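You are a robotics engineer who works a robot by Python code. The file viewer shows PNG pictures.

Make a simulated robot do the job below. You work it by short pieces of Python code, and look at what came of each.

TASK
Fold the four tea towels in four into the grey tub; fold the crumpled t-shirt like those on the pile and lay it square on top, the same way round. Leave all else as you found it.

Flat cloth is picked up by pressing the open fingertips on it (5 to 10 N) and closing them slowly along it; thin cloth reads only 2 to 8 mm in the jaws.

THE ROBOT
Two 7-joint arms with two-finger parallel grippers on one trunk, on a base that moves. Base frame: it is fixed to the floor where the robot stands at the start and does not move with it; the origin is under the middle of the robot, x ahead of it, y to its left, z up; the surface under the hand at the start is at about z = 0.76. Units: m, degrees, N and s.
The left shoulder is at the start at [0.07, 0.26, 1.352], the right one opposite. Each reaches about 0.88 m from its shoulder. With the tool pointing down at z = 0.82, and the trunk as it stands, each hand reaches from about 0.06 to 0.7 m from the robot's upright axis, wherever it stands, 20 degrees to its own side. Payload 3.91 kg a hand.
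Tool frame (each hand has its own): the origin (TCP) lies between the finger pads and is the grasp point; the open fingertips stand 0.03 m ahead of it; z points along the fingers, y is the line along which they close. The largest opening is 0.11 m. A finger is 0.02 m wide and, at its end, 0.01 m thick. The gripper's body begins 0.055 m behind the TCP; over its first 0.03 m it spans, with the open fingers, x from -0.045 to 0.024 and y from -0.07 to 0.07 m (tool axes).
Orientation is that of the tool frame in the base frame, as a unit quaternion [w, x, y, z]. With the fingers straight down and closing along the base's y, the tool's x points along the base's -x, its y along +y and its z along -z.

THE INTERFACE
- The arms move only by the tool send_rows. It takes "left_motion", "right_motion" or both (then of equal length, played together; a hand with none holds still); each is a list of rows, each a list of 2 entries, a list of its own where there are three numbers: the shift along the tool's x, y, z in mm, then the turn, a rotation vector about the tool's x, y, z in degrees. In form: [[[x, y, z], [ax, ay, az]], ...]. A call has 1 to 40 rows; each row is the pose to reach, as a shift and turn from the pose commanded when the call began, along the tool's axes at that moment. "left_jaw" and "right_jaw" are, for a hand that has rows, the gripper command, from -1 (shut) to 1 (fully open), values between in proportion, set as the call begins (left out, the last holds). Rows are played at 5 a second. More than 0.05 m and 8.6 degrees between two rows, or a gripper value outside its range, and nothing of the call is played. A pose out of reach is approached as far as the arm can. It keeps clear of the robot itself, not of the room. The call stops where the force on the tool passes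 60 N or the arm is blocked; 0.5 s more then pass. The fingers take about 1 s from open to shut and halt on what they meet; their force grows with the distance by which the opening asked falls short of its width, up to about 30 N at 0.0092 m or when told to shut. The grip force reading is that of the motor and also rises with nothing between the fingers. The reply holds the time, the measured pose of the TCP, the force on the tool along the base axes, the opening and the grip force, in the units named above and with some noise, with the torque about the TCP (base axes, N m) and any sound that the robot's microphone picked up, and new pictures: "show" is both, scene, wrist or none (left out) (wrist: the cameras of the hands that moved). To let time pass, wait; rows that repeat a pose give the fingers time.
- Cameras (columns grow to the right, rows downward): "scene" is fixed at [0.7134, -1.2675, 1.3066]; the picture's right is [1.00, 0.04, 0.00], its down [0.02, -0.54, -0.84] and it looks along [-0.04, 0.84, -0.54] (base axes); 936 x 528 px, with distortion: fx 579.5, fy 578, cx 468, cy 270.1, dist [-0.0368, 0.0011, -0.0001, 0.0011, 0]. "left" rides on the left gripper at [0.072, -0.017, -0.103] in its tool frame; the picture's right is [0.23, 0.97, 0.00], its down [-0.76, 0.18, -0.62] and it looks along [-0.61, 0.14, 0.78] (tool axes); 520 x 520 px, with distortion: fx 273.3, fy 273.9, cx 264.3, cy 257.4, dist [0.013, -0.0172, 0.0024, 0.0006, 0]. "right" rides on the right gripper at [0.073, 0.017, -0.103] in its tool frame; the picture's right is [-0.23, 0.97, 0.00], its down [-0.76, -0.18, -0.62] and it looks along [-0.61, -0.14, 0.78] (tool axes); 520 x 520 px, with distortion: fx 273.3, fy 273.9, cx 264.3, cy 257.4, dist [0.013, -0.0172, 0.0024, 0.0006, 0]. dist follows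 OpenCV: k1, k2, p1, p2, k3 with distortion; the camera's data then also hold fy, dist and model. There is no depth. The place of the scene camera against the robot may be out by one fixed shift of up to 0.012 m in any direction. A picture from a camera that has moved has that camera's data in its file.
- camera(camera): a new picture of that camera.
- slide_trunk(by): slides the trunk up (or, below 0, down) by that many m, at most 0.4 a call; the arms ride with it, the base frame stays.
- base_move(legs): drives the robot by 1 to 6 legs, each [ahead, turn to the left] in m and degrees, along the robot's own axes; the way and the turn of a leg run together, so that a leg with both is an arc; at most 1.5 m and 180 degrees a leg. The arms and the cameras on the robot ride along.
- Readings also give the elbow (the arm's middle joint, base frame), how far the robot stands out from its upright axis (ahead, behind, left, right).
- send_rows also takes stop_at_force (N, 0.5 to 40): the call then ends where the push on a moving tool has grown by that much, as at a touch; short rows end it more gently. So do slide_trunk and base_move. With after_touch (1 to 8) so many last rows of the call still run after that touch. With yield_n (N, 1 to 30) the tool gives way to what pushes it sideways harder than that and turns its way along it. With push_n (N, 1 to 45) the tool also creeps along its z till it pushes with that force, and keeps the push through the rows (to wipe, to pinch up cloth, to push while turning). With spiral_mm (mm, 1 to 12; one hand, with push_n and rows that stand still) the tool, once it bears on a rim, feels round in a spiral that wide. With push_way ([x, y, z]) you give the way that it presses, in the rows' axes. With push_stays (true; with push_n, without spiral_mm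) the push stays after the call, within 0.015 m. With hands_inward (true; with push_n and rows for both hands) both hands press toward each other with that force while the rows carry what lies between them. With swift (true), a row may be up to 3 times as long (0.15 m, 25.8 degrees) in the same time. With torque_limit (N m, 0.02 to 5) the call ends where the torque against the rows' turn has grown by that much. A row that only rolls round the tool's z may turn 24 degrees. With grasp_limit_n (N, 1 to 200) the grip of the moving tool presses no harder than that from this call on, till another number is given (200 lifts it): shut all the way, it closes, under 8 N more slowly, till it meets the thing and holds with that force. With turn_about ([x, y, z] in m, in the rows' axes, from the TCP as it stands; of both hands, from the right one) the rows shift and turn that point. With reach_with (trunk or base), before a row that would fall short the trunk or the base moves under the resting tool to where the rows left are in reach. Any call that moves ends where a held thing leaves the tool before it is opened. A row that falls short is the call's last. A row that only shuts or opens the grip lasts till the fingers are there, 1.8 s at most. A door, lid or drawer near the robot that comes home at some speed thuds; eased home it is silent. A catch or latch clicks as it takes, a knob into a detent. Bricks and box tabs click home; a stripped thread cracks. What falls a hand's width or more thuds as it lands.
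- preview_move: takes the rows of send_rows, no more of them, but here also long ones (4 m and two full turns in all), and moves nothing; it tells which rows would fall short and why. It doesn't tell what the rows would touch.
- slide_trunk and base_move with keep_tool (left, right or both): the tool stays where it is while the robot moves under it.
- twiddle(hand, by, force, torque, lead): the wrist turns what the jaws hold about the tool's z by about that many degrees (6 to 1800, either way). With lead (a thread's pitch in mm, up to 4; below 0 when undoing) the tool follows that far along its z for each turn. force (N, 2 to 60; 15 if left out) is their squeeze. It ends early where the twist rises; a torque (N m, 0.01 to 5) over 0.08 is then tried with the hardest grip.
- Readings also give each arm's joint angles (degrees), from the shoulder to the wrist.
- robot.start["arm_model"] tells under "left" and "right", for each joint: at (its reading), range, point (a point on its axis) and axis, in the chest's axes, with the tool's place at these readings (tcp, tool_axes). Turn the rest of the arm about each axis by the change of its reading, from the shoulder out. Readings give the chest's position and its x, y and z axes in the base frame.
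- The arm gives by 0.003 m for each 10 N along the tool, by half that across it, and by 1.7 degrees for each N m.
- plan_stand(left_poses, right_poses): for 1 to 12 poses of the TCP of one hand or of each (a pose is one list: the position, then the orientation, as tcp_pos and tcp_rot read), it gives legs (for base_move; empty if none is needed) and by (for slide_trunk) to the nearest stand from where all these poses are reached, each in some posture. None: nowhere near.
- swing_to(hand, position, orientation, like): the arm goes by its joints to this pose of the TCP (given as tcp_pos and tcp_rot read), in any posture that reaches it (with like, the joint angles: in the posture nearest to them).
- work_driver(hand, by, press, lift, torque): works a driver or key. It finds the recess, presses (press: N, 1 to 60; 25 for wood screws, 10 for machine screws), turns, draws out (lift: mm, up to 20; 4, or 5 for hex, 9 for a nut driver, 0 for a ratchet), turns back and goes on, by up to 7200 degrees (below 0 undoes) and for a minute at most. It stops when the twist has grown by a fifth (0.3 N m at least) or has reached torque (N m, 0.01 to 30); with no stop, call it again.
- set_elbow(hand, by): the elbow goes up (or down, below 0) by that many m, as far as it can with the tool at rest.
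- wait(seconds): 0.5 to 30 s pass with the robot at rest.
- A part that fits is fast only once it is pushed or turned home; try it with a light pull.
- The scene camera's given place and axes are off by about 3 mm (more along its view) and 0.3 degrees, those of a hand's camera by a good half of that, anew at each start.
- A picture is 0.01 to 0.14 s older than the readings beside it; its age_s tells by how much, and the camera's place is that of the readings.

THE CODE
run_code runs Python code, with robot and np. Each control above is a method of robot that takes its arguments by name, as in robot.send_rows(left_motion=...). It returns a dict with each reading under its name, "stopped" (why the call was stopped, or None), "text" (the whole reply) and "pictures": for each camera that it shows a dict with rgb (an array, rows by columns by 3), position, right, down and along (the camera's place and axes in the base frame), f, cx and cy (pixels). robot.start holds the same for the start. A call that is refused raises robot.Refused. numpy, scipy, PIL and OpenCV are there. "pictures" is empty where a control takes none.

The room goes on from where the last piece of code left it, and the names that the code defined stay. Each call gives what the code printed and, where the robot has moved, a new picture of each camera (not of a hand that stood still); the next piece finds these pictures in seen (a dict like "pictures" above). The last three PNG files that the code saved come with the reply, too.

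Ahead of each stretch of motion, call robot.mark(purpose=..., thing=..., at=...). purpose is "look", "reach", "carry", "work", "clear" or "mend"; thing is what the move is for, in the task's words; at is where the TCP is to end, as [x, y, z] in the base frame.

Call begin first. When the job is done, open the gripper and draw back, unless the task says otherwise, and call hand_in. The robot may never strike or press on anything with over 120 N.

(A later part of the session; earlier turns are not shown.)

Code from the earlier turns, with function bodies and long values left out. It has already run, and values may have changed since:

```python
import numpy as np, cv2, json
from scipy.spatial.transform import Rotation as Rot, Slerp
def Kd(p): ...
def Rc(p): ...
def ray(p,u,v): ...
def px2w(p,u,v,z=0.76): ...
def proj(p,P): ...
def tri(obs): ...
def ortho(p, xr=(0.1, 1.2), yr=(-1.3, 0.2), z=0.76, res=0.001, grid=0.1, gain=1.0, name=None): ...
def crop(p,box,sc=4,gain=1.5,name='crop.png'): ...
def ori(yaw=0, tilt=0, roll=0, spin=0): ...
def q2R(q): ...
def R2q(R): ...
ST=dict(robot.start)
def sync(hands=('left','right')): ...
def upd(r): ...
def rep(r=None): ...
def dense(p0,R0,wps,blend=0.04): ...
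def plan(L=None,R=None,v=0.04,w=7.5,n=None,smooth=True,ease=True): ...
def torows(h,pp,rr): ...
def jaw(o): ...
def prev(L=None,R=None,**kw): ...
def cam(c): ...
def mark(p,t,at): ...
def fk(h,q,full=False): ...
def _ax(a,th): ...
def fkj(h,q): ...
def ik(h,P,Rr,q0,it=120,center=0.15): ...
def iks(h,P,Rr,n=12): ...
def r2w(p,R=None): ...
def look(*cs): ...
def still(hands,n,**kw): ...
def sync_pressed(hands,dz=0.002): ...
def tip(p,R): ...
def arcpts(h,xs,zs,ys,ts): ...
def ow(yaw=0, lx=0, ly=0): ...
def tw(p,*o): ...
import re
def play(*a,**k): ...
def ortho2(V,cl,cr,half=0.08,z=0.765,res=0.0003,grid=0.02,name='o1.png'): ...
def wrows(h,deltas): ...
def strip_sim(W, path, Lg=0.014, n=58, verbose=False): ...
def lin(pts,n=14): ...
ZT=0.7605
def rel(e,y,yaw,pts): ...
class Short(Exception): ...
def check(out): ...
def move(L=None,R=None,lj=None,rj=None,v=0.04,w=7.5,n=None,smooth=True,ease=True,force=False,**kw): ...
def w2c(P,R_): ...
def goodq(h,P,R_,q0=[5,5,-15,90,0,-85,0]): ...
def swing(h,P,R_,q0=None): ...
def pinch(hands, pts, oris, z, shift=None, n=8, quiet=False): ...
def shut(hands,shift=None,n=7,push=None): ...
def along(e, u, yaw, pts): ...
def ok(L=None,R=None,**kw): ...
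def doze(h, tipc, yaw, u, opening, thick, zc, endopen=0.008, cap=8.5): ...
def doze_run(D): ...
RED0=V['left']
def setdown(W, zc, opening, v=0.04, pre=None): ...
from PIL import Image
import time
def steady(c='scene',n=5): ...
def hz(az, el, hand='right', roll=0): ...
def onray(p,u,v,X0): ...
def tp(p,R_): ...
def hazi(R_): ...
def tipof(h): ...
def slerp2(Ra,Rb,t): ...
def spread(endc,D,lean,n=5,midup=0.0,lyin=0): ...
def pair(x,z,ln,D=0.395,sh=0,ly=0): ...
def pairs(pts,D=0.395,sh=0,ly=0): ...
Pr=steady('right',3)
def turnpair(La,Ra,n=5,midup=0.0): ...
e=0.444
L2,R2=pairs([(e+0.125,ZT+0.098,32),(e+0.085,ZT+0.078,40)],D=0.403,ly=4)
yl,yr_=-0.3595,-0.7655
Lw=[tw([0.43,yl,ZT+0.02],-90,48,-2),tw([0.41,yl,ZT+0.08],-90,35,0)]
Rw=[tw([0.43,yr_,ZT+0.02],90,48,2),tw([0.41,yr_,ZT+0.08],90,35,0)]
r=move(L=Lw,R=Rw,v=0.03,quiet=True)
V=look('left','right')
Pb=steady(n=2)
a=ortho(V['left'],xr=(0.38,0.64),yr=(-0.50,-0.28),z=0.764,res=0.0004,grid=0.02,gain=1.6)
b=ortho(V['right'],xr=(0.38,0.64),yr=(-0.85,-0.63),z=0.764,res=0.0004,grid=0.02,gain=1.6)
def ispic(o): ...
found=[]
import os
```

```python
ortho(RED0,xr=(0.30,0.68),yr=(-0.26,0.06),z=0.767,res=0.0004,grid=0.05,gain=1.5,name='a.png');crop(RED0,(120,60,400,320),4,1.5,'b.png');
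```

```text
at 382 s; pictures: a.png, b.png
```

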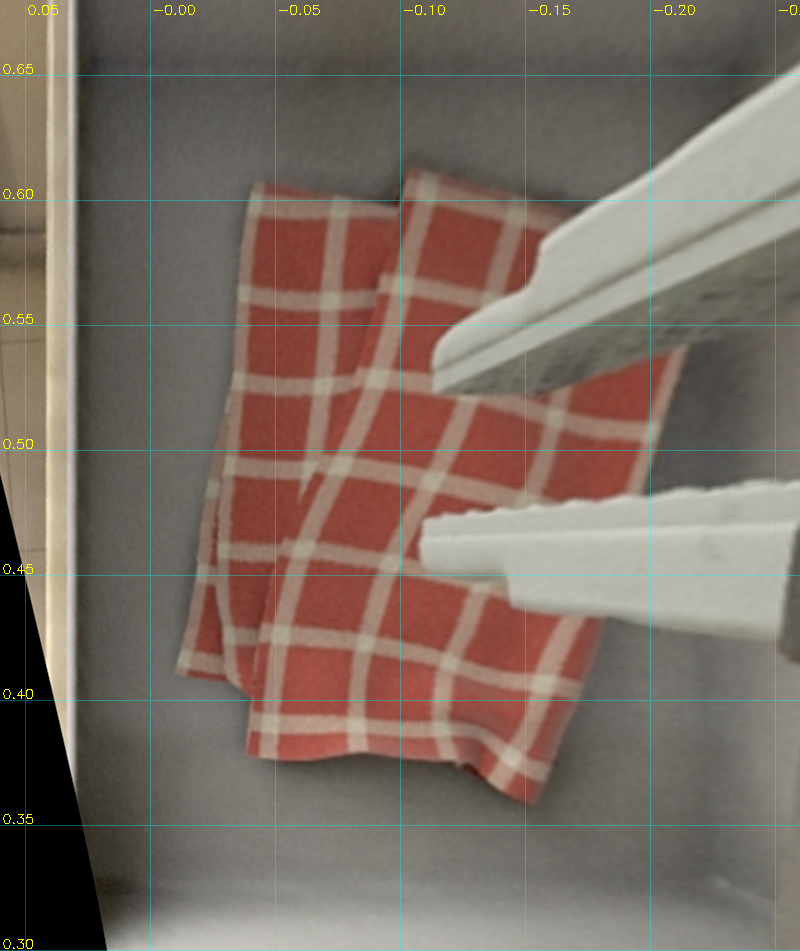

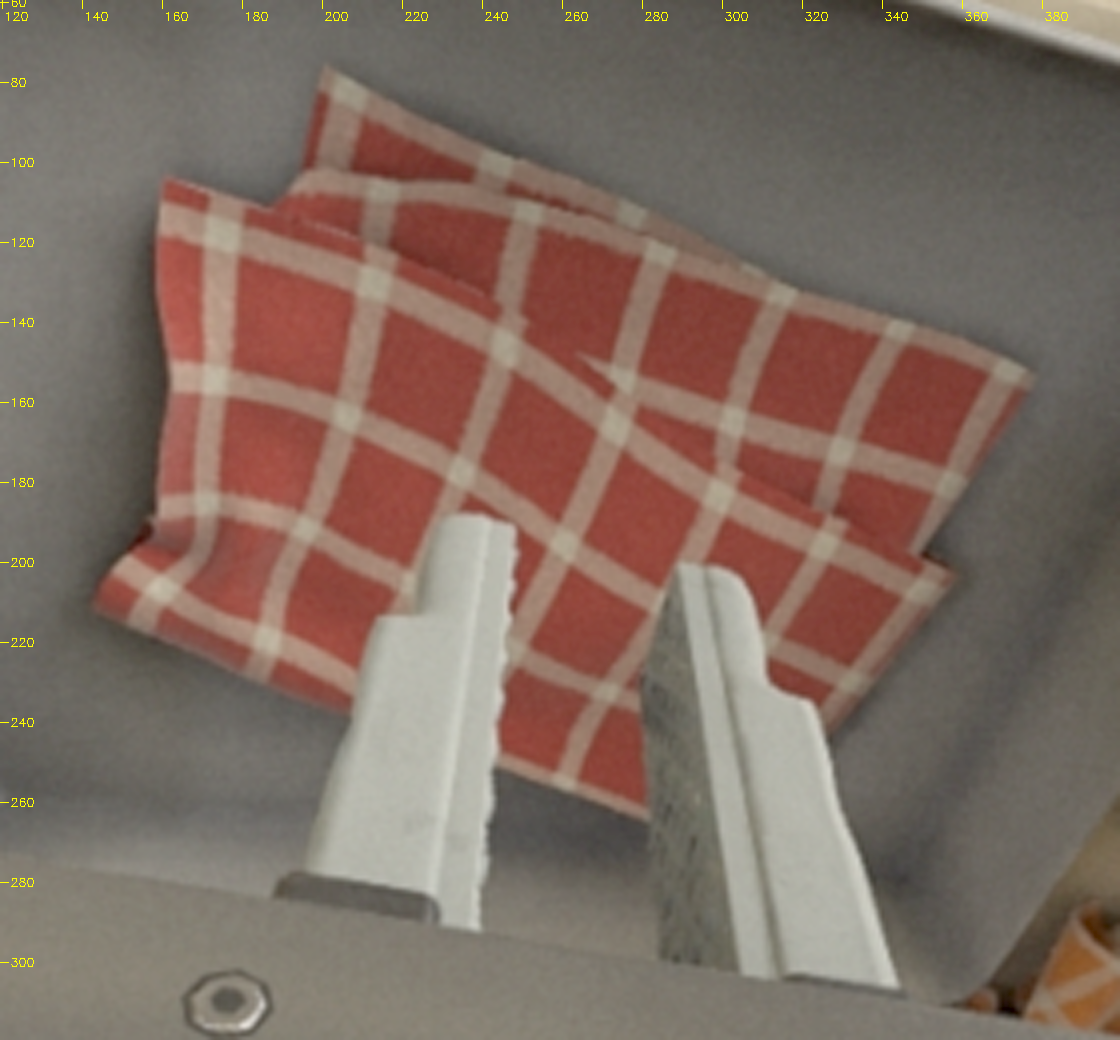

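```python
Lw=[tw([0.405,-0.27,0.885],-90,22),tw([0.395,-0.10,0.885],-90,8),tw([0.39,-0.052,0.83],-90,4)]
print(ok(L=Lw))
mark('mend','red tea towel, layers out of line',[0.39,-0.054,0.795])
r=move(L=Lw,lj=0.036)
Pl=steady('left',2)
ortho(Pl,xr=(0.33,0.50),yr=(-0.16,0.03),z=0.768,res=0.0002,grid=0.02,gain=1.5,name='a.png');
```

```text
(True, 'every row is in reach')
t 385.0 stopped None base [0.041, -0.505, -0.1] chest z 1.4215
  left [ 0.3864 -0.0521  0.8598] z [ 0.07 -0.   -1.  ] F [-0.1, 0.3, -0.1] open 0.0365 g 0.1 q [-0.7, -0.2, 29.0, 97.9, 33.0, -94.2, -152.0] el [0.131, -0.233, 1.043]
  right [ 0.3912 -0.7655  0.8656] z [ 0.58  0.   -0.82] F [0.1, 0.2, -0.5] open 0.0141 g 0.0 q [9.6, 45.2, -79.4, 111.8, 36.4, -58.5, -39.9] el [0.162, -1.014, 1.138]
at 385 s; pictures: scene, left, a.png
```

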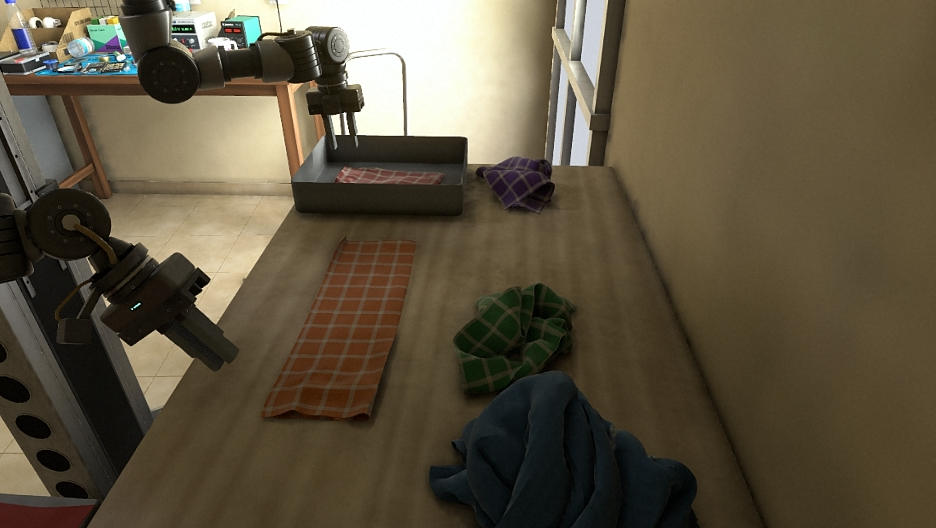

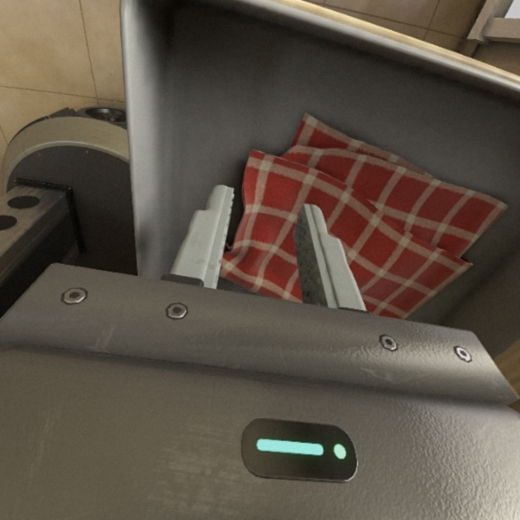

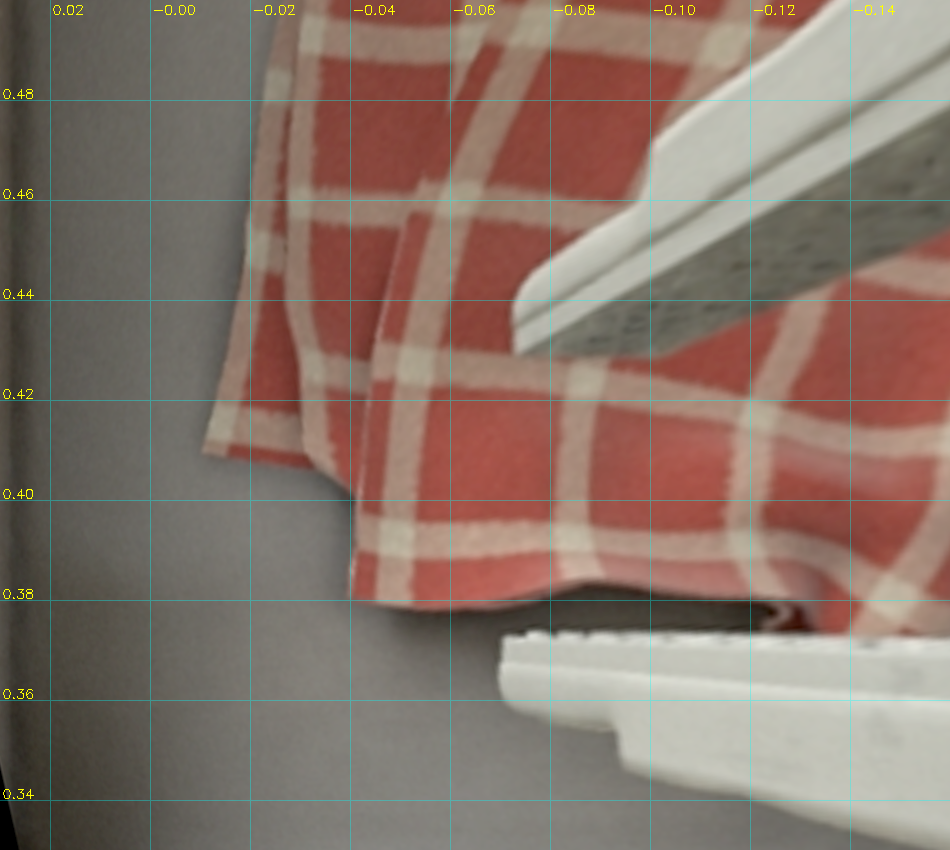

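```python
R_=ow(0);c=(0.3915,-0.0715)
mark('mend','red tea towel, top corner',[c[0],c[1],0.795])
r=move(L=[([c[0],c[1],0.83],ow(-20)),([c[0],c[1],0.808],R_)],lj=0.04,quiet=True,w=8.4)
f0=r['left_contact_force'][2]
r=move(L=[([c[0],c[1],0.799],R_),([c[0],c[1],0.7935],R_)],v=0.008,hold=1,quiet=True);print(r['left_contact_force'],f0,r['left_tcp_pos'])
```

```text
[-0.4, 0.2, 9.1] 0.0 [0.3908, -0.0711, 0.797]
at 389 s; pictures: scene, left
```

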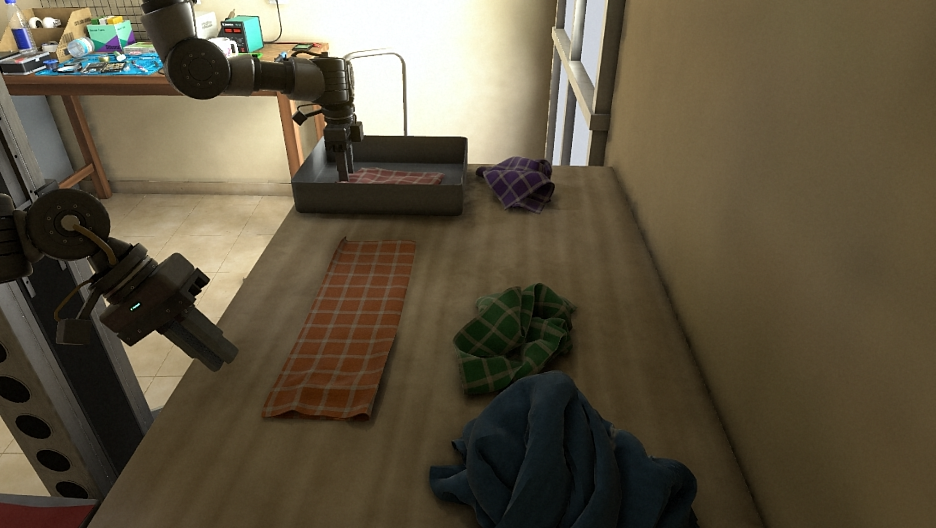

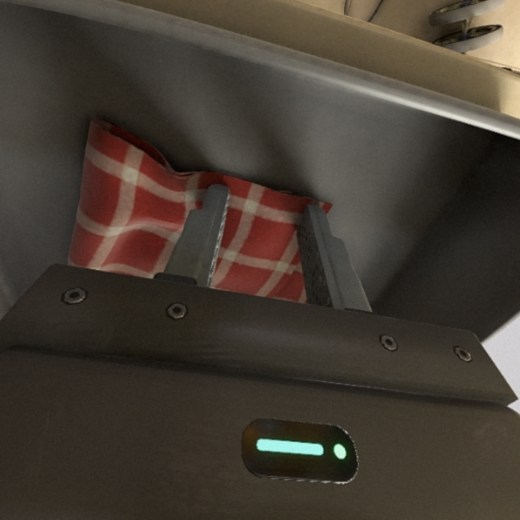

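```python
r=shut(('left',),n=9)
Pl=cam('left');crop(Pl,(160,140,380,300),4,1.7,'a.png')
for mid in ([tw([0.42,-0.08,0.87],0),tw([0.50,-0.12,1.05],-15,0,-10),tw([0.50,-0.22,1.30],-30,0,-10)],[tw([0.42,-0.08,0.87],0),tw([0.52,-0.14,1.05],-15),tw([0.52,-0.24,1.30],-30)],[tw([0.42,-0.08,0.87],0),tw([0.50,-0.18,1.08],-15,0,-15),tw([0.50,-0.28,1.30],-30,0,-10)]):
  for end in (tw([0.47,-0.42,1.38],-60),tw([0.47,-0.42,1.38],-120)):
    print(re.sub(r'; short[^\n]*','',ok(L=mid+[end])[1]))
```

```text
shut {'left': (0.0078, 13.7, 11.0)}
left hand would fall short: row 5, 6, 7, 8, 9, 10, 11, 12, 13, 14, 15, 16, 17, 18, 19, 20, 21, 22 (row 5: joint 5, 7 at its end (1 is at the shoulder)
left hand would fall short: row 4, 5, 6, 7, 8, 9, 10, 11, 12, 13, 14, 15, 16, 17, 18, 19, 20, 21, 22, 23, 24, 25, 26, 27, 28, 29 (row 4: the arm would meet the robot's body
left hand would fall short: row 5, 6, 7, 8, 9, 10, 11, 12, 13, 14, 15, 16, 17, 18, 19, 20, 21, 22 (row 5: joint 5, 7 at its end (1 is at the shoulder)
left hand would fall short: row 5, 6, 7, 8, 9, 10, 11, 12, 13, 14, 15, 16, 17, 18, 19, 20, 21, 22, 23, 24, 25, 26, 27, 28, 29 (row 5: joint 5, 7 at its end (1 is at the shoulder)
left hand would fall short: row 5, 6, 7, 8, 9, 10, 11, 12, 13, 14, 15, 16, 17, 18, 19, 20, 21 (row 5: joint 5, 7 at its end (1 is at the shoulder)
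left hand would fall short: row 4, 5, 6, 7, 8, 9, 10, 11, 12, 13, 14, 15, 16, 17, 18, 19, 20, 21, 22, 23, 24, 25, 26, 27, 28, 29 (row 4: the arm would meet the robot's body
at 395 s; pictures: scene, left, a.png
```

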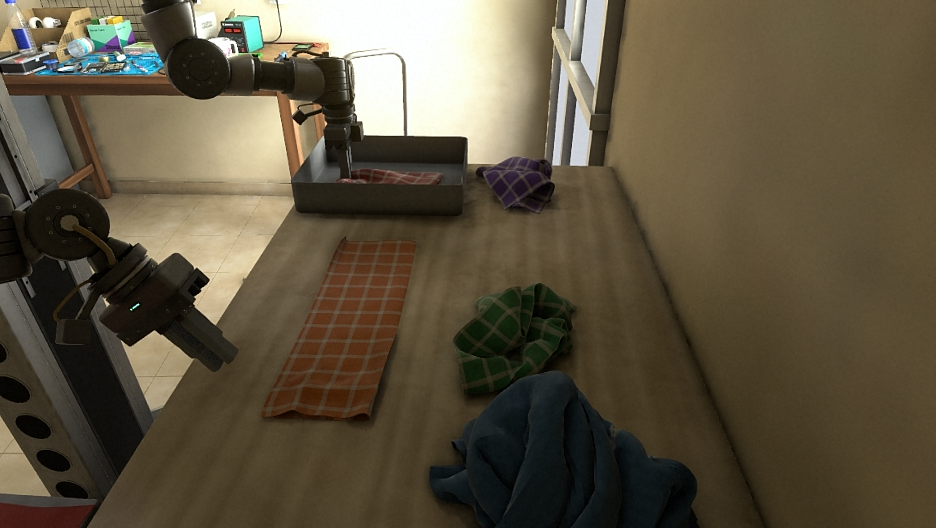

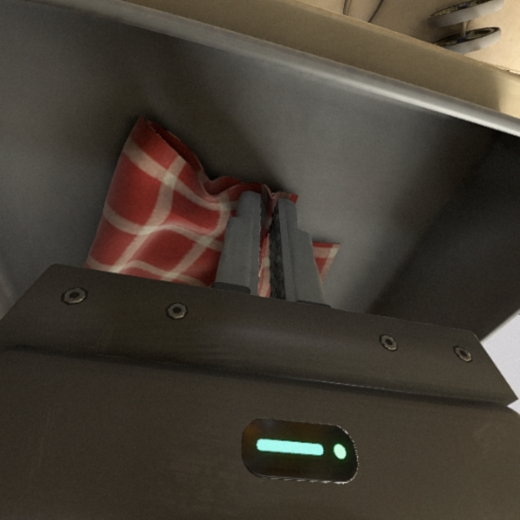

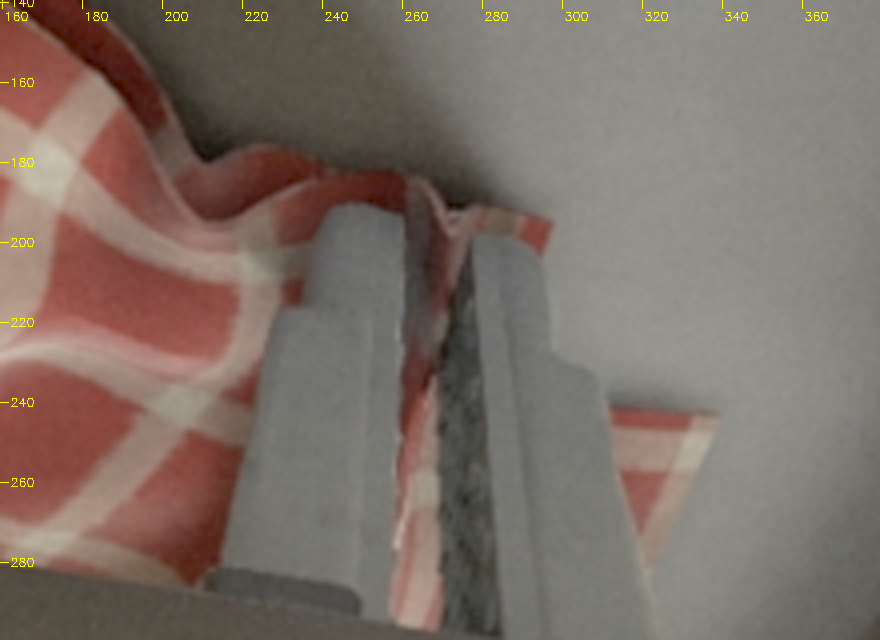

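```python
Lw=[tw([0.40,-0.075,0.80],0),tw([0.46,-0.10,0.90],-10)]
mark('mend','red tea towel, lifted out',Lw[-1][0])
r=move(L=Lw,lj=0,v=0.035)
Pl=cam('left');crop(Pl,(140,100,400,300),4,1.7,'a.png')
Pb=steady(n=2);crop(Pb,(310,70,470,200),6,1.7,'b.png')
for q0 in ([125,15,-100,121,-71,28,158],[125,15,-100,121,-71,28,60]):
  for p,yaw in (([0.47,-0.42,1.38],-60),([0.47,-0.42,1.38],-120),([0.50,-0.2,1.35],-60),([0.46,-0.10,0.90],-10)):
    print(p,yaw,[np.round(x,3) for x in ik('left',*w2c(*tw(p,yaw)),q0)[:3]])
```

```text
t 397.1 stopped None base [0.041, -0.505, -0.1] chest z 1.4209
  left [ 0.4582 -0.099   0.931 ] z [ 0. -0. -1.] F [-0.4, 0.5, -0.5] open 0.0049 g 6.0 q [5.3, 13.6, 3.0, 100.4, 40.4, -111.1, -52.8] el [0.173, -0.156, 1.058]
  right [ 0.3911 -0.7654  0.8658] z [ 0.58  0.   -0.82] F [0.2, 0.2, -0.5] open 0.0141 g 0.0 q [9.6, 45.3, -79.4, 112.0, 36.5, -58.6, -40.0] el [0.162, -1.014, 1.138]
[0.47, -0.42, 1.38] -60 [array([ 139.004,   13.127, -107.508,  108.904,  -68.263,   43.194,
        126.865]), np.float64(0.0), np.float64(15.737)]
[0.47, -0.42, 1.38] -120 [array([ 139.756,   12.94 , -108.651,  109.057,  -66.864,   43.521,
         67.206]), np.float64(0.0), np.float64(17.136)]
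[0.5, -0.2, 1.35] -60 [array([ 141.631,   38.312, -123.556,  112.548,  -77.208,   36.292,
         96.558]), np.float64(0.0), np.float64(6.792)]
[0.46, -0.1, 0.9] -10 [array([ 58.867,  56.228, -91.205,  97.178, -64.274, -19.949, 116.637]), np.float64(0.0), np.float64(19.726)]
[0.47, -0.42, 1.38] -60 [array([ 139.004,   13.127, -107.508,  108.904,  -68.263,   43.194,
        126.865]), np.float64(0.0), np.float64(15.737)]
[0.47, -0.42, 1.38] -120 [array([ 139.756,   12.94 , -108.651,  109.057,  -66.864,   43.521,
         67.206]), np.float64(0.0), np.float64(17.136)]
[0.5, -0.2, 1.35] -60 [array([ 141.631,   38.312, -123.556,  112.548,  -77.208,   36.292,
         96.558]), np.float64(0.0), np.float64(6.792)]
[0.46, -0.1, 0.9] -10 [array([ 58.868,  56.228, -91.205,  97.178, -64.274, -19.949, 116.637]), np.float64(0.0), np.float64(19.726)]
at 397 s; pictures: scene, left, a.png, b.png
```

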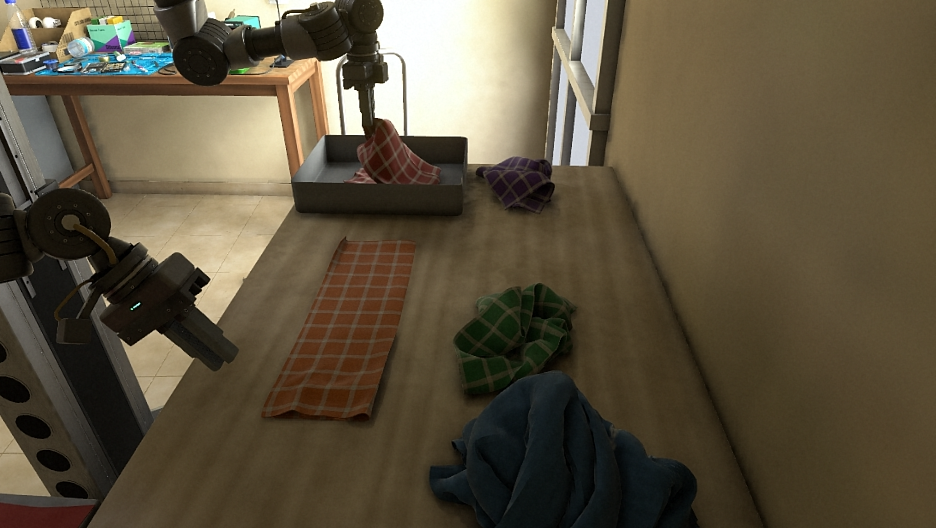

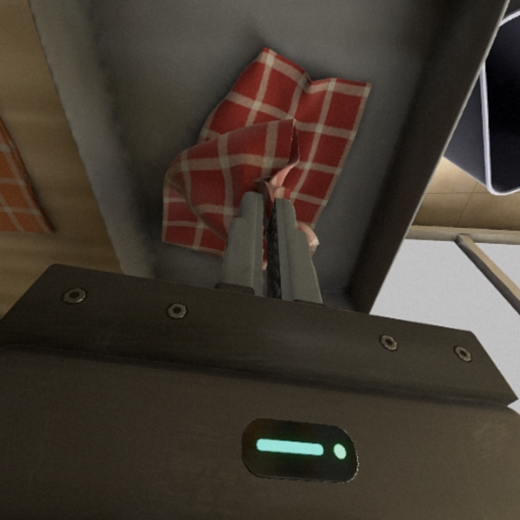

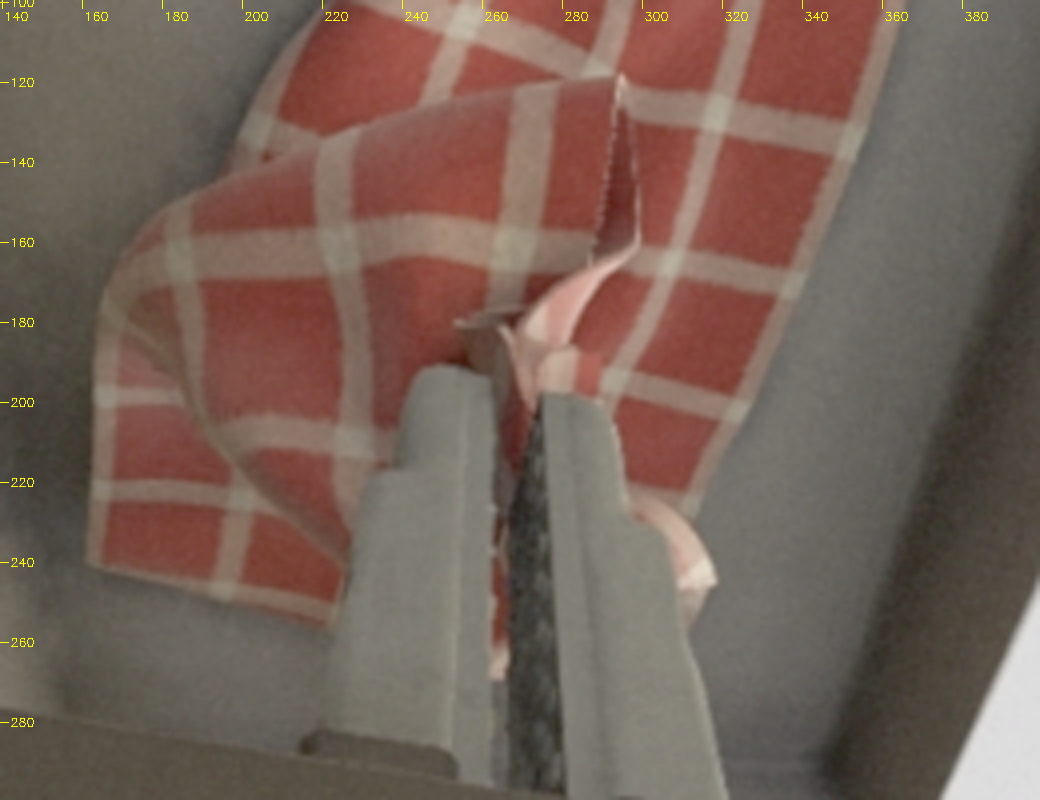

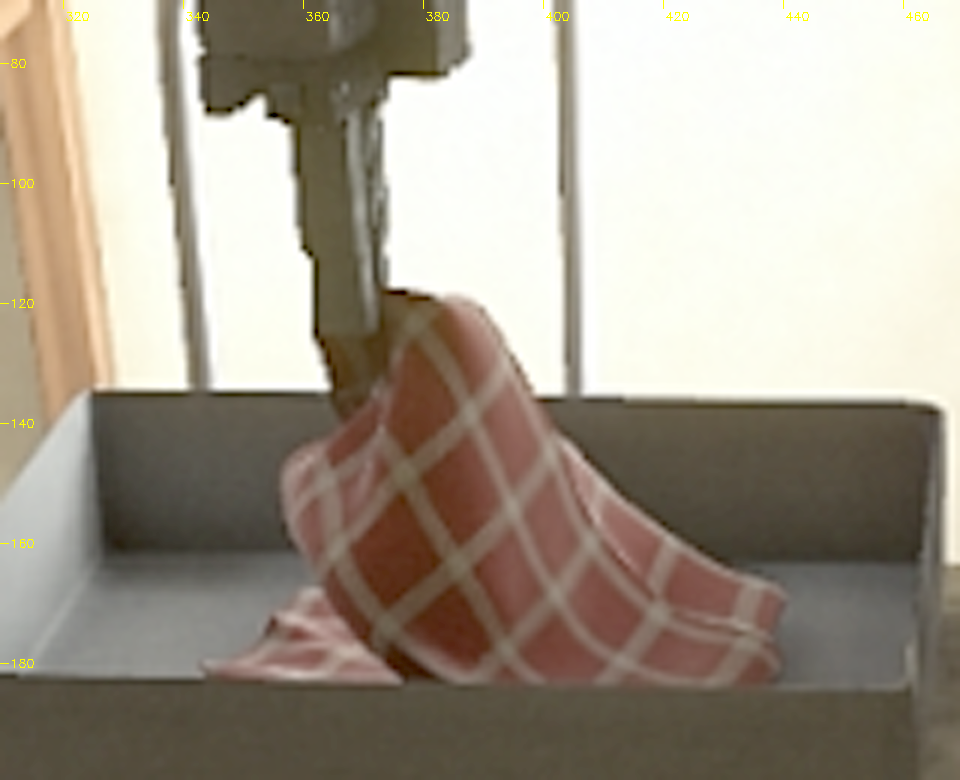

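```python
ortho(Pl,xr=(0.33,0.56),yr=(-0.20,0.04),z=0.765,res=0.00025,grid=0.02,gain=1.5,name='a.png');
```

```text
at 397 s; pictures: a.png
```

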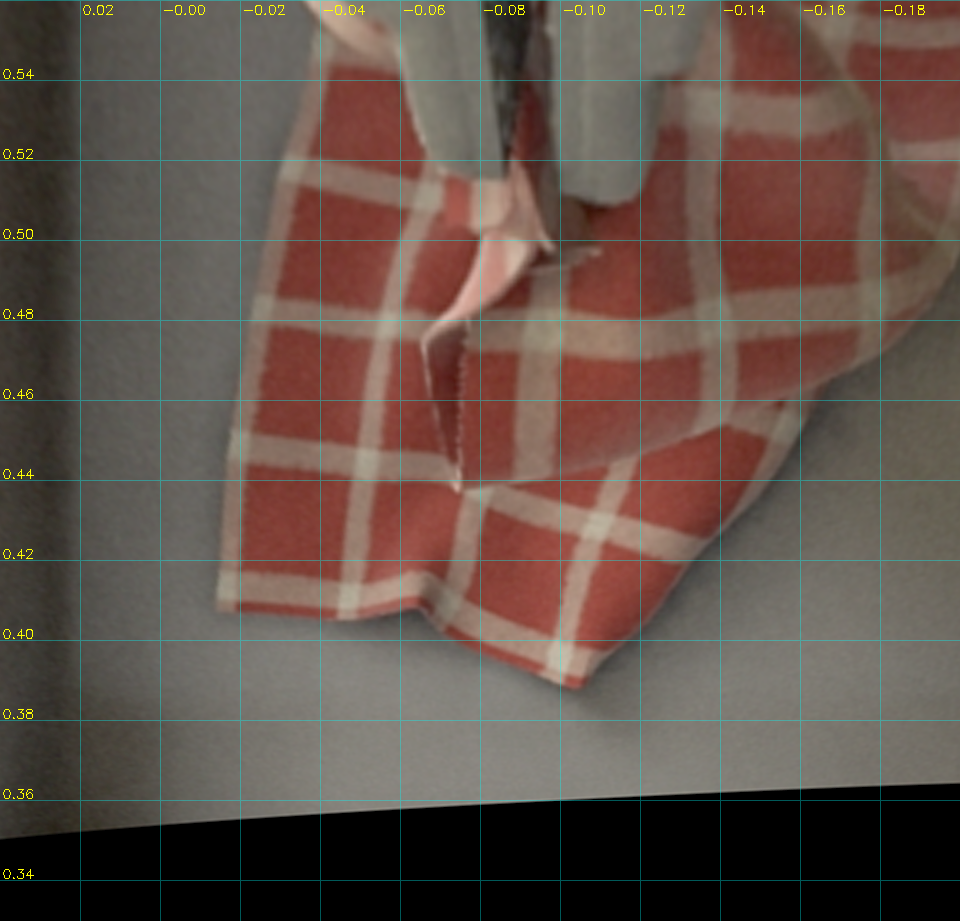

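```python
mark('mend','red tea towel, single corner',[0.56,-0.11,0.83])
r=move(L=[tw([0.53,-0.11,0.875],-25),tw([0.575,-0.115,0.81],-40)],quiet=True)
r=still(('left',),2,left_jaw=jaw(0.036),grasp_limit_n=200)
r=move(L=[tw([0.55,-0.09,0.875],-55),tw([0.44,-0.03,0.87],-85),tw([0.42,-0.021,0.815],-90)],quiet=True);rep(r)
Pl=steady('left',2)
ortho(Pl,xr=(0.35,0.52),yr=(-0.14,0.03),z=0.765,res=0.0002,grid=0.02,gain=1.5,name='a.png');
```

```text
t 402.4 stopped None base [0.0411, -0.505, -0.1] chest z 1.4209
  left [ 0.4184 -0.0205  0.8453] z [ 0.  0. -1.] F [-0.6, 0.4, -0.3] open 0.0359 g 0.0 q [5.1, 3.6, 36.9, 87.1, -3.4, -93.1, -123.8] el [0.167, -0.204, 1.048]
  right [ 0.3911 -0.7655  0.8656] z [ 0.58  0.   -0.82] F [0.0, 0.2, -0.5] open 0.0141 g 0.1 q [9.6, 45.3, -79.4, 112.0, 36.4, -58.5, -40.0] el [0.162, -1.014, 1.138]
at 402 s; pictures: scene, left, a.png
```

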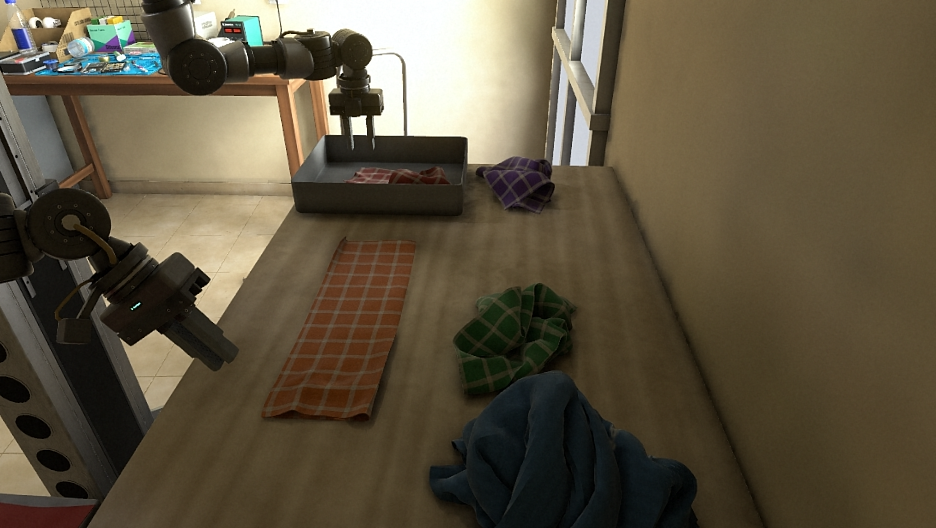

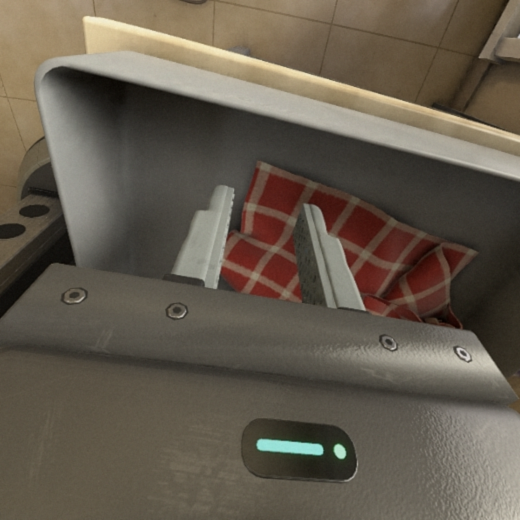

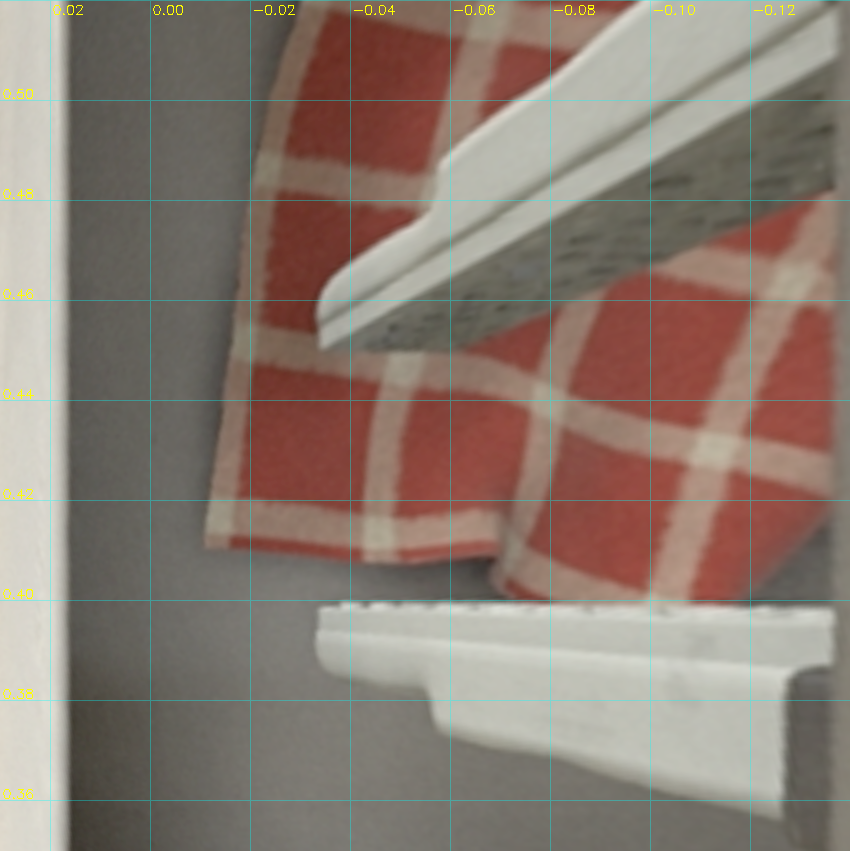

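```python
c=(0.4255,-0.0225);u=(1,0);op=0.038
mark('mend','red tea towel, single corner',[c[0],c[1],0.795])
r=setdown({'left':(c,-90,u,0.001)},0.7915,op)
r=doze_run({'left':doze('left',c,-90,u,op,0.001,0.7915,0.005)})
r=move(L=[tw([0.45,-0.03,0.80],-90),tw([0.47,-0.09,0.90],-80)],lj=0,grasp_limit_n=200)
Pl=cam('left');crop(Pl,(140,100,400,300),4,1.7,'a.png')
Pb=steady(n=2);crop(Pb,(310,70,470,200),6,1.7,'b.png');
```

```text
down left z 0.7946 Fz 6.7 centre of pressure toward inner finger 0.027
  shut {'left': (0.0027, 14.0, 6.6)}
t 409.1 stopped None base [0.0411, -0.505, -0.1] chest z 1.4208
  left [ 0.4686 -0.0894  0.9308] z [ 0.01  0.   -1.  ] F [-0.3, 0.6, -0.6] open 0.0027 g 14.0 q [7.3, 5.7, 18.8, 99.7, 9.6, -108.4, -108.8] el [0.185, -0.199, 1.052]
  right [ 0.3912 -0.7654  0.8655] z [ 0.58  0.   -0.82] F [0.1, 0.3, -0.4] open 0.0141 g 0.1 q [9.6, 45.3, -79.4, 112.0, 36.4, -58.5, -40.0] el [0.162, -1.014, 1.138]
at 409 s; pictures: scene, left, a.png, b.png
```

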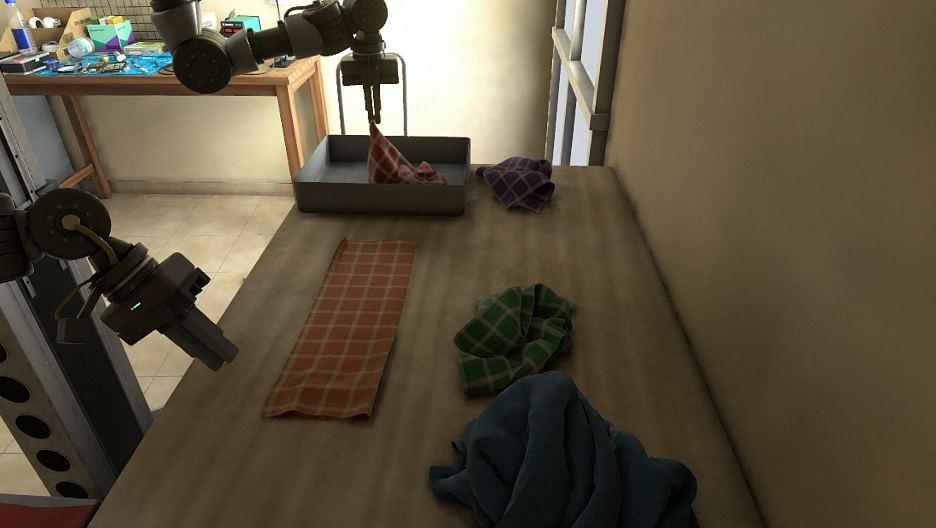

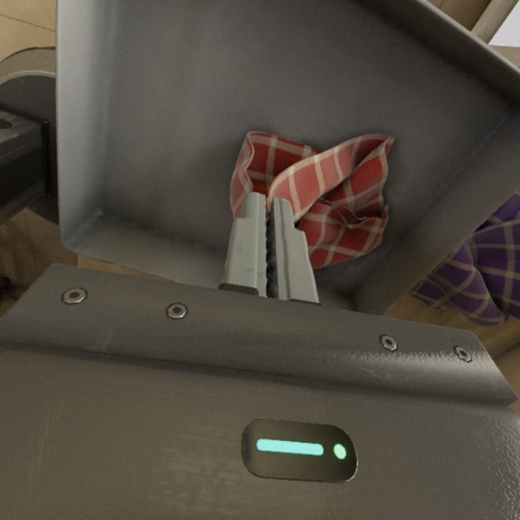

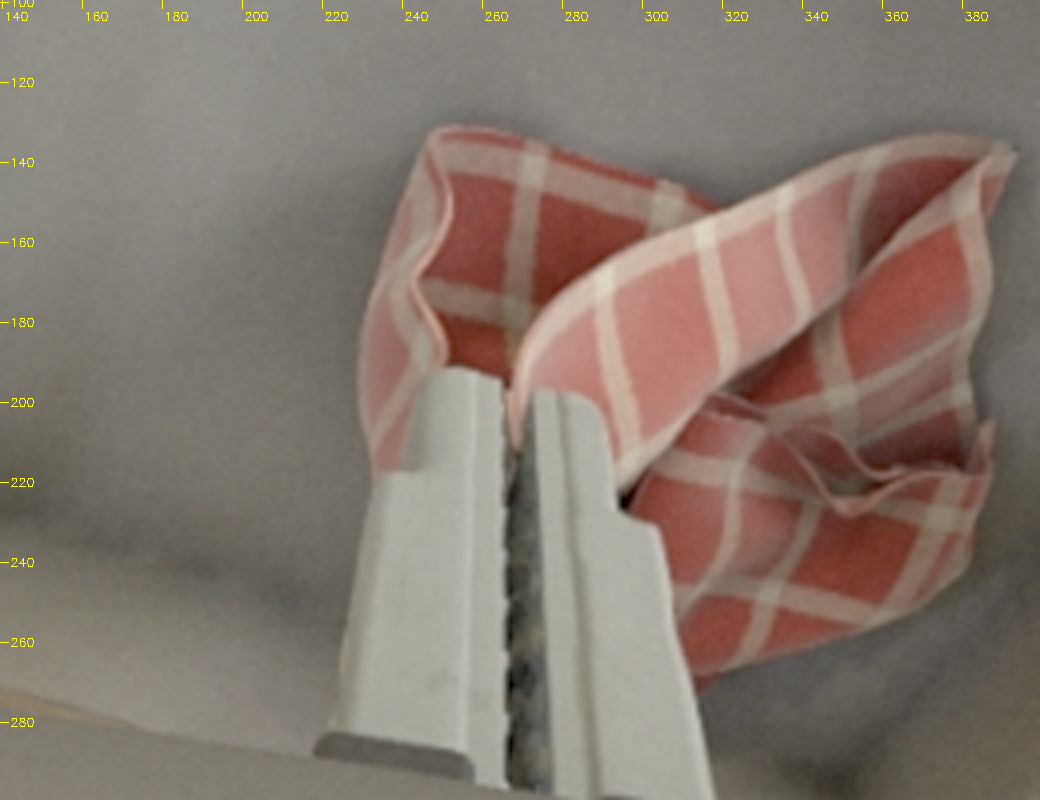

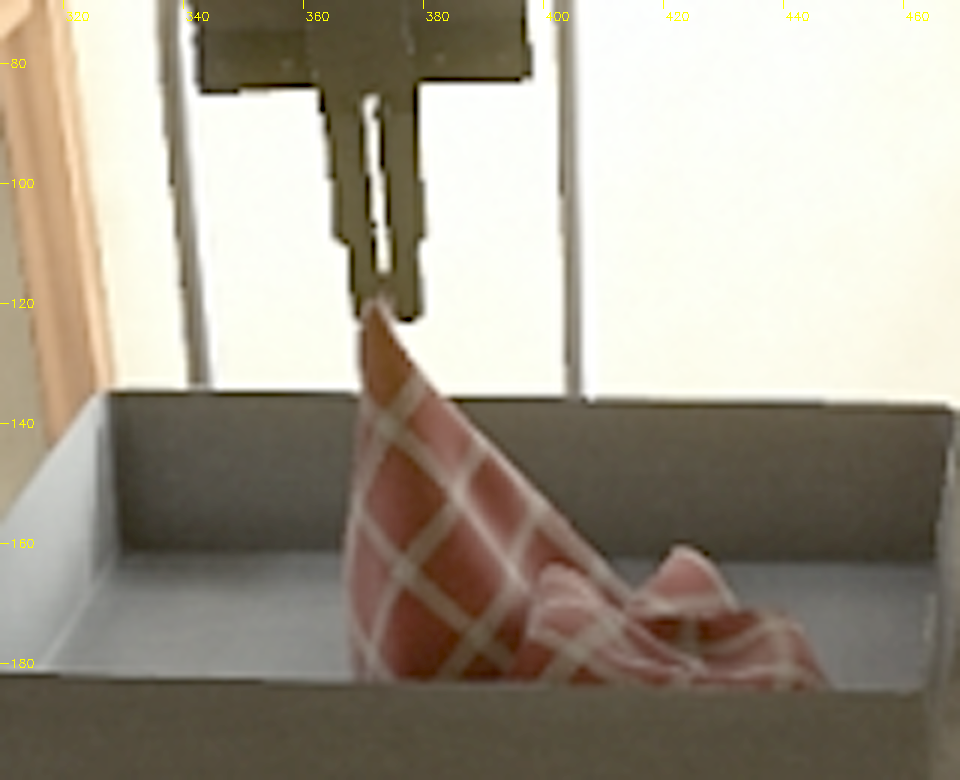

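```python
def c2w(p,Rm):
    c=np.array(ST['chest position']);h=ST['robot x, y, heading'][2];Rz=Rot.from_euler('z',h,degrees=True);return Rz.apply(p)+c,Rz*Rot.from_matrix(Rm)
def simswing(h,q1):
    q0=np.array(ST[h+'_joint angles'])
    for t in np.linspace(0,1,9):
        p,Rm,pts,J=fkj(h,q0+(q1-q0)*t);P_,R_=c2w(p,Rm);print('  %.2f'%t,(P_+R_.apply([0,0,.03])).round(2),R_.apply([0,0,1]).round(2))
for p,yaw in (([0.48,-0.40,1.38],90),([0.52,-0.25,1.38],90),([0.52,-0.25,1.38],130)):
    q,e,m,_=ik('left',*w2c(*tw(p,yaw)),[140,13,-108,109,-67,43,-83]);print(p,yaw,q.round(0),e,m);simswing('left',q)
```

```text
[0.48, -0.4, 1.38] 90 [ 140.   15. -111.  109.  -67.   43.  -86.] 2.1376543733713112e-16 16.52739436511935
  0.00 [ 0.47 -0.09  0.9 ] [ 0.01  0.   -1.  ]
  0.12 [ 0.69 -0.16  1.06] [ 0.57  0.13 -0.81]
  0.25 [ 0.79 -0.3   1.29] [ 0.94 -0.06 -0.34]
  0.38 [ 0.76 -0.48  1.47] [ 0.89 -0.45  0.08]
  0.50 [ 0.65 -0.63  1.54] [ 0.56 -0.82  0.15]
  0.62 [ 0.54 -0.69  1.49] [ 0.22 -0.96 -0.16]
  0.75 [ 0.49 -0.66  1.41] [ 0.07 -0.79 -0.61]
  0.88 [ 0.49 -0.54  1.36] [ 0.05 -0.4  -0.92]
  1.00 [ 0.48 -0.4   1.38] [-0. -0. -1.]
[0.52, -0.25, 1.38] 90 [ 143.   29. -124.  106.  -74.   42. -111.] 3.4538573808309754e-16 9.508185247753048
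  0.00 [ 0.47 -0.09  0.9 ] [ 0.01  0.   -1.  ]
  0.12 [ 0.69 -0.16  1.07] [ 0.57  0.15 -0.81]
  0.25 [ 0.79 -0.29  1.28] [ 0.93 -0.03 -0.37]
  0.38 [ 0.78 -0.46  1.43] [ 0.91 -0.42 -0.02]
  0.50 [ 0.69 -0.58  1.47] [ 0.65 -0.76 -0.03]
  0.62 [ 0.63 -0.61  1.42] [ 0.41 -0.84 -0.35]
  0.75 [ 0.6  -0.53  1.35] [ 0.28 -0.62 -0.73]
  0.88 [ 0.58 -0.39  1.34] [ 0.18 -0.26 -0.95]
  1.00 [ 0.52 -0.25  1.38] [ 0.  0. -1.]
[0.52, -0.25, 1.38] 130 [ 143.   29. -123.  106.  -75.   42.  -72.] 4.842056408789369e-16 9.064093766627266
  0.00 [ 0.47 -0.09  0.9 ] [ 0.01  0.   -1.  ]
  0.12 [ 0.69 -0.16  1.07] [ 0.57  0.15 -0.81]
  0.25 [ 0.79 -0.29  1.28] [ 0.93 -0.03 -0.37]
  0.38 [ 0.78 -0.46  1.43] [ 0.91 -0.42 -0.02]
  0.50 [ 0.69 -0.58  1.47] [ 0.65 -0.76 -0.03]
  0.62 [ 0.63 -0.61  1.42] [ 0.41 -0.84 -0.36]
  0.75 [ 0.6  -0.53  1.35] [ 0.29 -0.62 -0.73]
  0.88 [ 0.58 -0.39  1.34] [ 0.18 -0.26 -0.95]
  1.00 [ 0.52 -0.25  1.38] [-0.  0. -1.]
at 409 s; pictures: none, as the robot has not moved
```

```python
Lw=[tw([0.53,-0.10,1.03],-45,35),tp([0.62,-0.15,1.22],hz(5,-20,roll=-10)),tp([0.66,-0.30,1.37],hz(-15,5,roll=-60)),tp([0.64,-0.48,1.39],hz(-35,12,roll=-90))]
Rw=[tw([0.41,-0.76,0.86],90,35,10),tw([0.44,-0.73,0.90],90,35,35),tp([0.50,-0.67,0.96],hz(58,-15)),tp([0.53,-0.64,0.975],hz(58,0))]
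print(ok(L=Lw,R=Rw))
mark('mend','red tea towel, hung out by one corner',Lw[-1][0])
r=move(L=Lw,R=Rw,rj=0.034)
time.sleep(2.5)
Pb=steady();Pr=steady('right',3)
crop(Pb,(340,0,540,260),sc=4,gain=2.0,name='a.png');crop(Pr,(100,0,440,330),sc=3,gain=2.0,name='b.png');
```

```text
(False, "left hand would fall short: row 22, 23, 24, 25, 26, 27, 28, 29, 30 (row 22: the arm would meet the robot's body; short by 0.028 m and 8.0 degrees; another posture of the arm reaches the last pose; with reach_with the robot looks for a place from which the rows are in reach)")
Traceback (most recent call last):
  File "code154", line 5, in <module>
    r=move(L=Lw,R=Rw,rj=0.034)
  File "code49", line 13, in move
    if 'every row is in reach' not in t: raise Short(t)
                                         ^^^^^^^^^^^^^^
Short: left hand would fall short: row 22, 23, 24, 25, 26, 27, 28, 29, 30 (row 22: the arm would meet the robot's body; short by 0.028 m and 8.0 degrees; another posture of the arm reaches the last pose; with reach_with the robot looks for a place from which the rows are in reach)
at 409 s; pictures: scene
```

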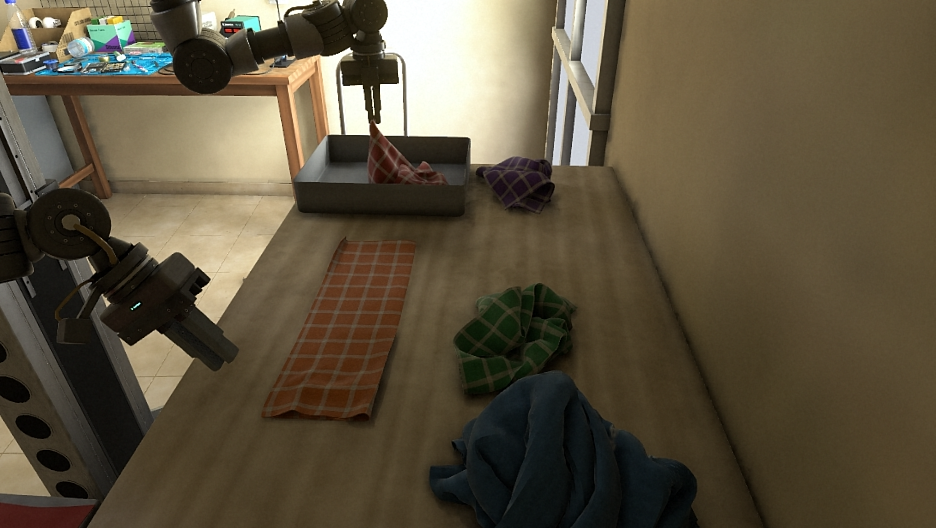

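```python
def why(t): return re.sub(r'; short[^\n]*','',t).replace('\n',' | ')[:200]
for a,b,c_ in ((hz(5,-10,roll=-10),hz(-15,15,roll=-60),hz(-35,20,roll=-90)),(hz(5,-10,roll=20),hz(-15,20,roll=-30),hz(-35,20,roll=-90)),(hz(5,-10,roll=-40),hz(-10,20,roll=-85),hz(-30,20,roll=-90))):
  for x in (0.66,0.70):
    Lw=[tw([0.54,-0.10,1.02],-45,40),tp([x-0.02,-0.15,1.22],a),tp([x+0.02,-0.30,1.37],b),tp([x,-0.48,1.39],c_)]
    print(x,why(ok(L=Lw)[1]),'##',why(ok(L=Lw,R=Rw)[1]))
```

```text
0.66 left hand would fall short: row 13, 14, 15, 16, 17, 18, 19, 20, 21, 22, 23, 24, 25, 26, 27, 28, 29, 30, 31, 32 (row 13: the arm would meet the robot's body ## left hand would fall short: row 13, 14, 15, 16, 17, 18, 19, 20, 21, 22, 23, 24, 25, 26, 27, 28, 29, 30, 31, 32 (row 13: the arm would meet the robot's body
0.7 left hand would fall short: row 13, 14, 15, 16, 17, 18, 19, 20, 21, 22, 23, 24, 25, 26, 27, 28, 29, 30, 31, 32 (row 13: the arm would meet the robot's body ## left hand would fall short: row 13, 14, 15, 16, 17, 18, 19, 20, 21, 22, 23, 24, 25, 26, 27, 28, 29, 30, 31, 32 (row 13: the arm would meet the robot's body
0.66 left hand would fall short: row 11, 12, 13, 14, 15, 16, 17, 18, 19, 20, 21, 22, 23, 24, 25, 26, 27, 28, 29, 30, 31, 32, 33 (row 11: the arm would meet the robot's body ## left hand would fall short: row 11, 12, 13, 14, 15, 16, 17, 18, 19, 20, 21, 22, 23, 24, 25, 26, 27, 28, 29, 30, 31, 32, 33 (row 11: the arm would meet the robot's body
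0.7 left hand would fall short: row 11, 12, 13, 14, 15, 16, 17, 18, 19, 20, 21, 22, 23, 24, 25, 26, 27, 28, 29, 30, 31, 32, 33 (row 11: the arm would meet the robot's body ## left hand would fall short: row 11, 12, 13, 14, 15, 16, 17, 18, 19, 20, 21, 22, 23, 24, 25, 26, 27, 28, 29, 30, 31, 32, 33 (row 11: the arm would meet the robot's body
0.66 left hand would fall short: row 16, 17, 18, 19, 20, 21, 22, 23, 24, 25, 26, 27, 28, 29, 30, 31, 32, 33, 34 (row 16: the arm would meet the robot's body ## left hand would fall short: row 16, 17, 18, 19, 20, 21, 22, 23, 24, 25, 26, 27, 28, 29, 30, 31, 32, 33, 34 (row 16: the arm would meet the robot's body
0.7 left hand would fall short: row 16, 17, 18, 19, 20, 21, 22, 23, 24, 25, 26, 27, 28, 29, 30, 31, 32, 33, 34 (row 16: the arm would meet the robot's body ## left hand would fall short: row 16, 17, 18, 19, 20, 21, 22, 23, 24, 25, 26, 27, 28, 29, 30, 31, 32, 33, 34 (row 16: the arm would meet the robot's body
at 409 s; pictures: scene
```

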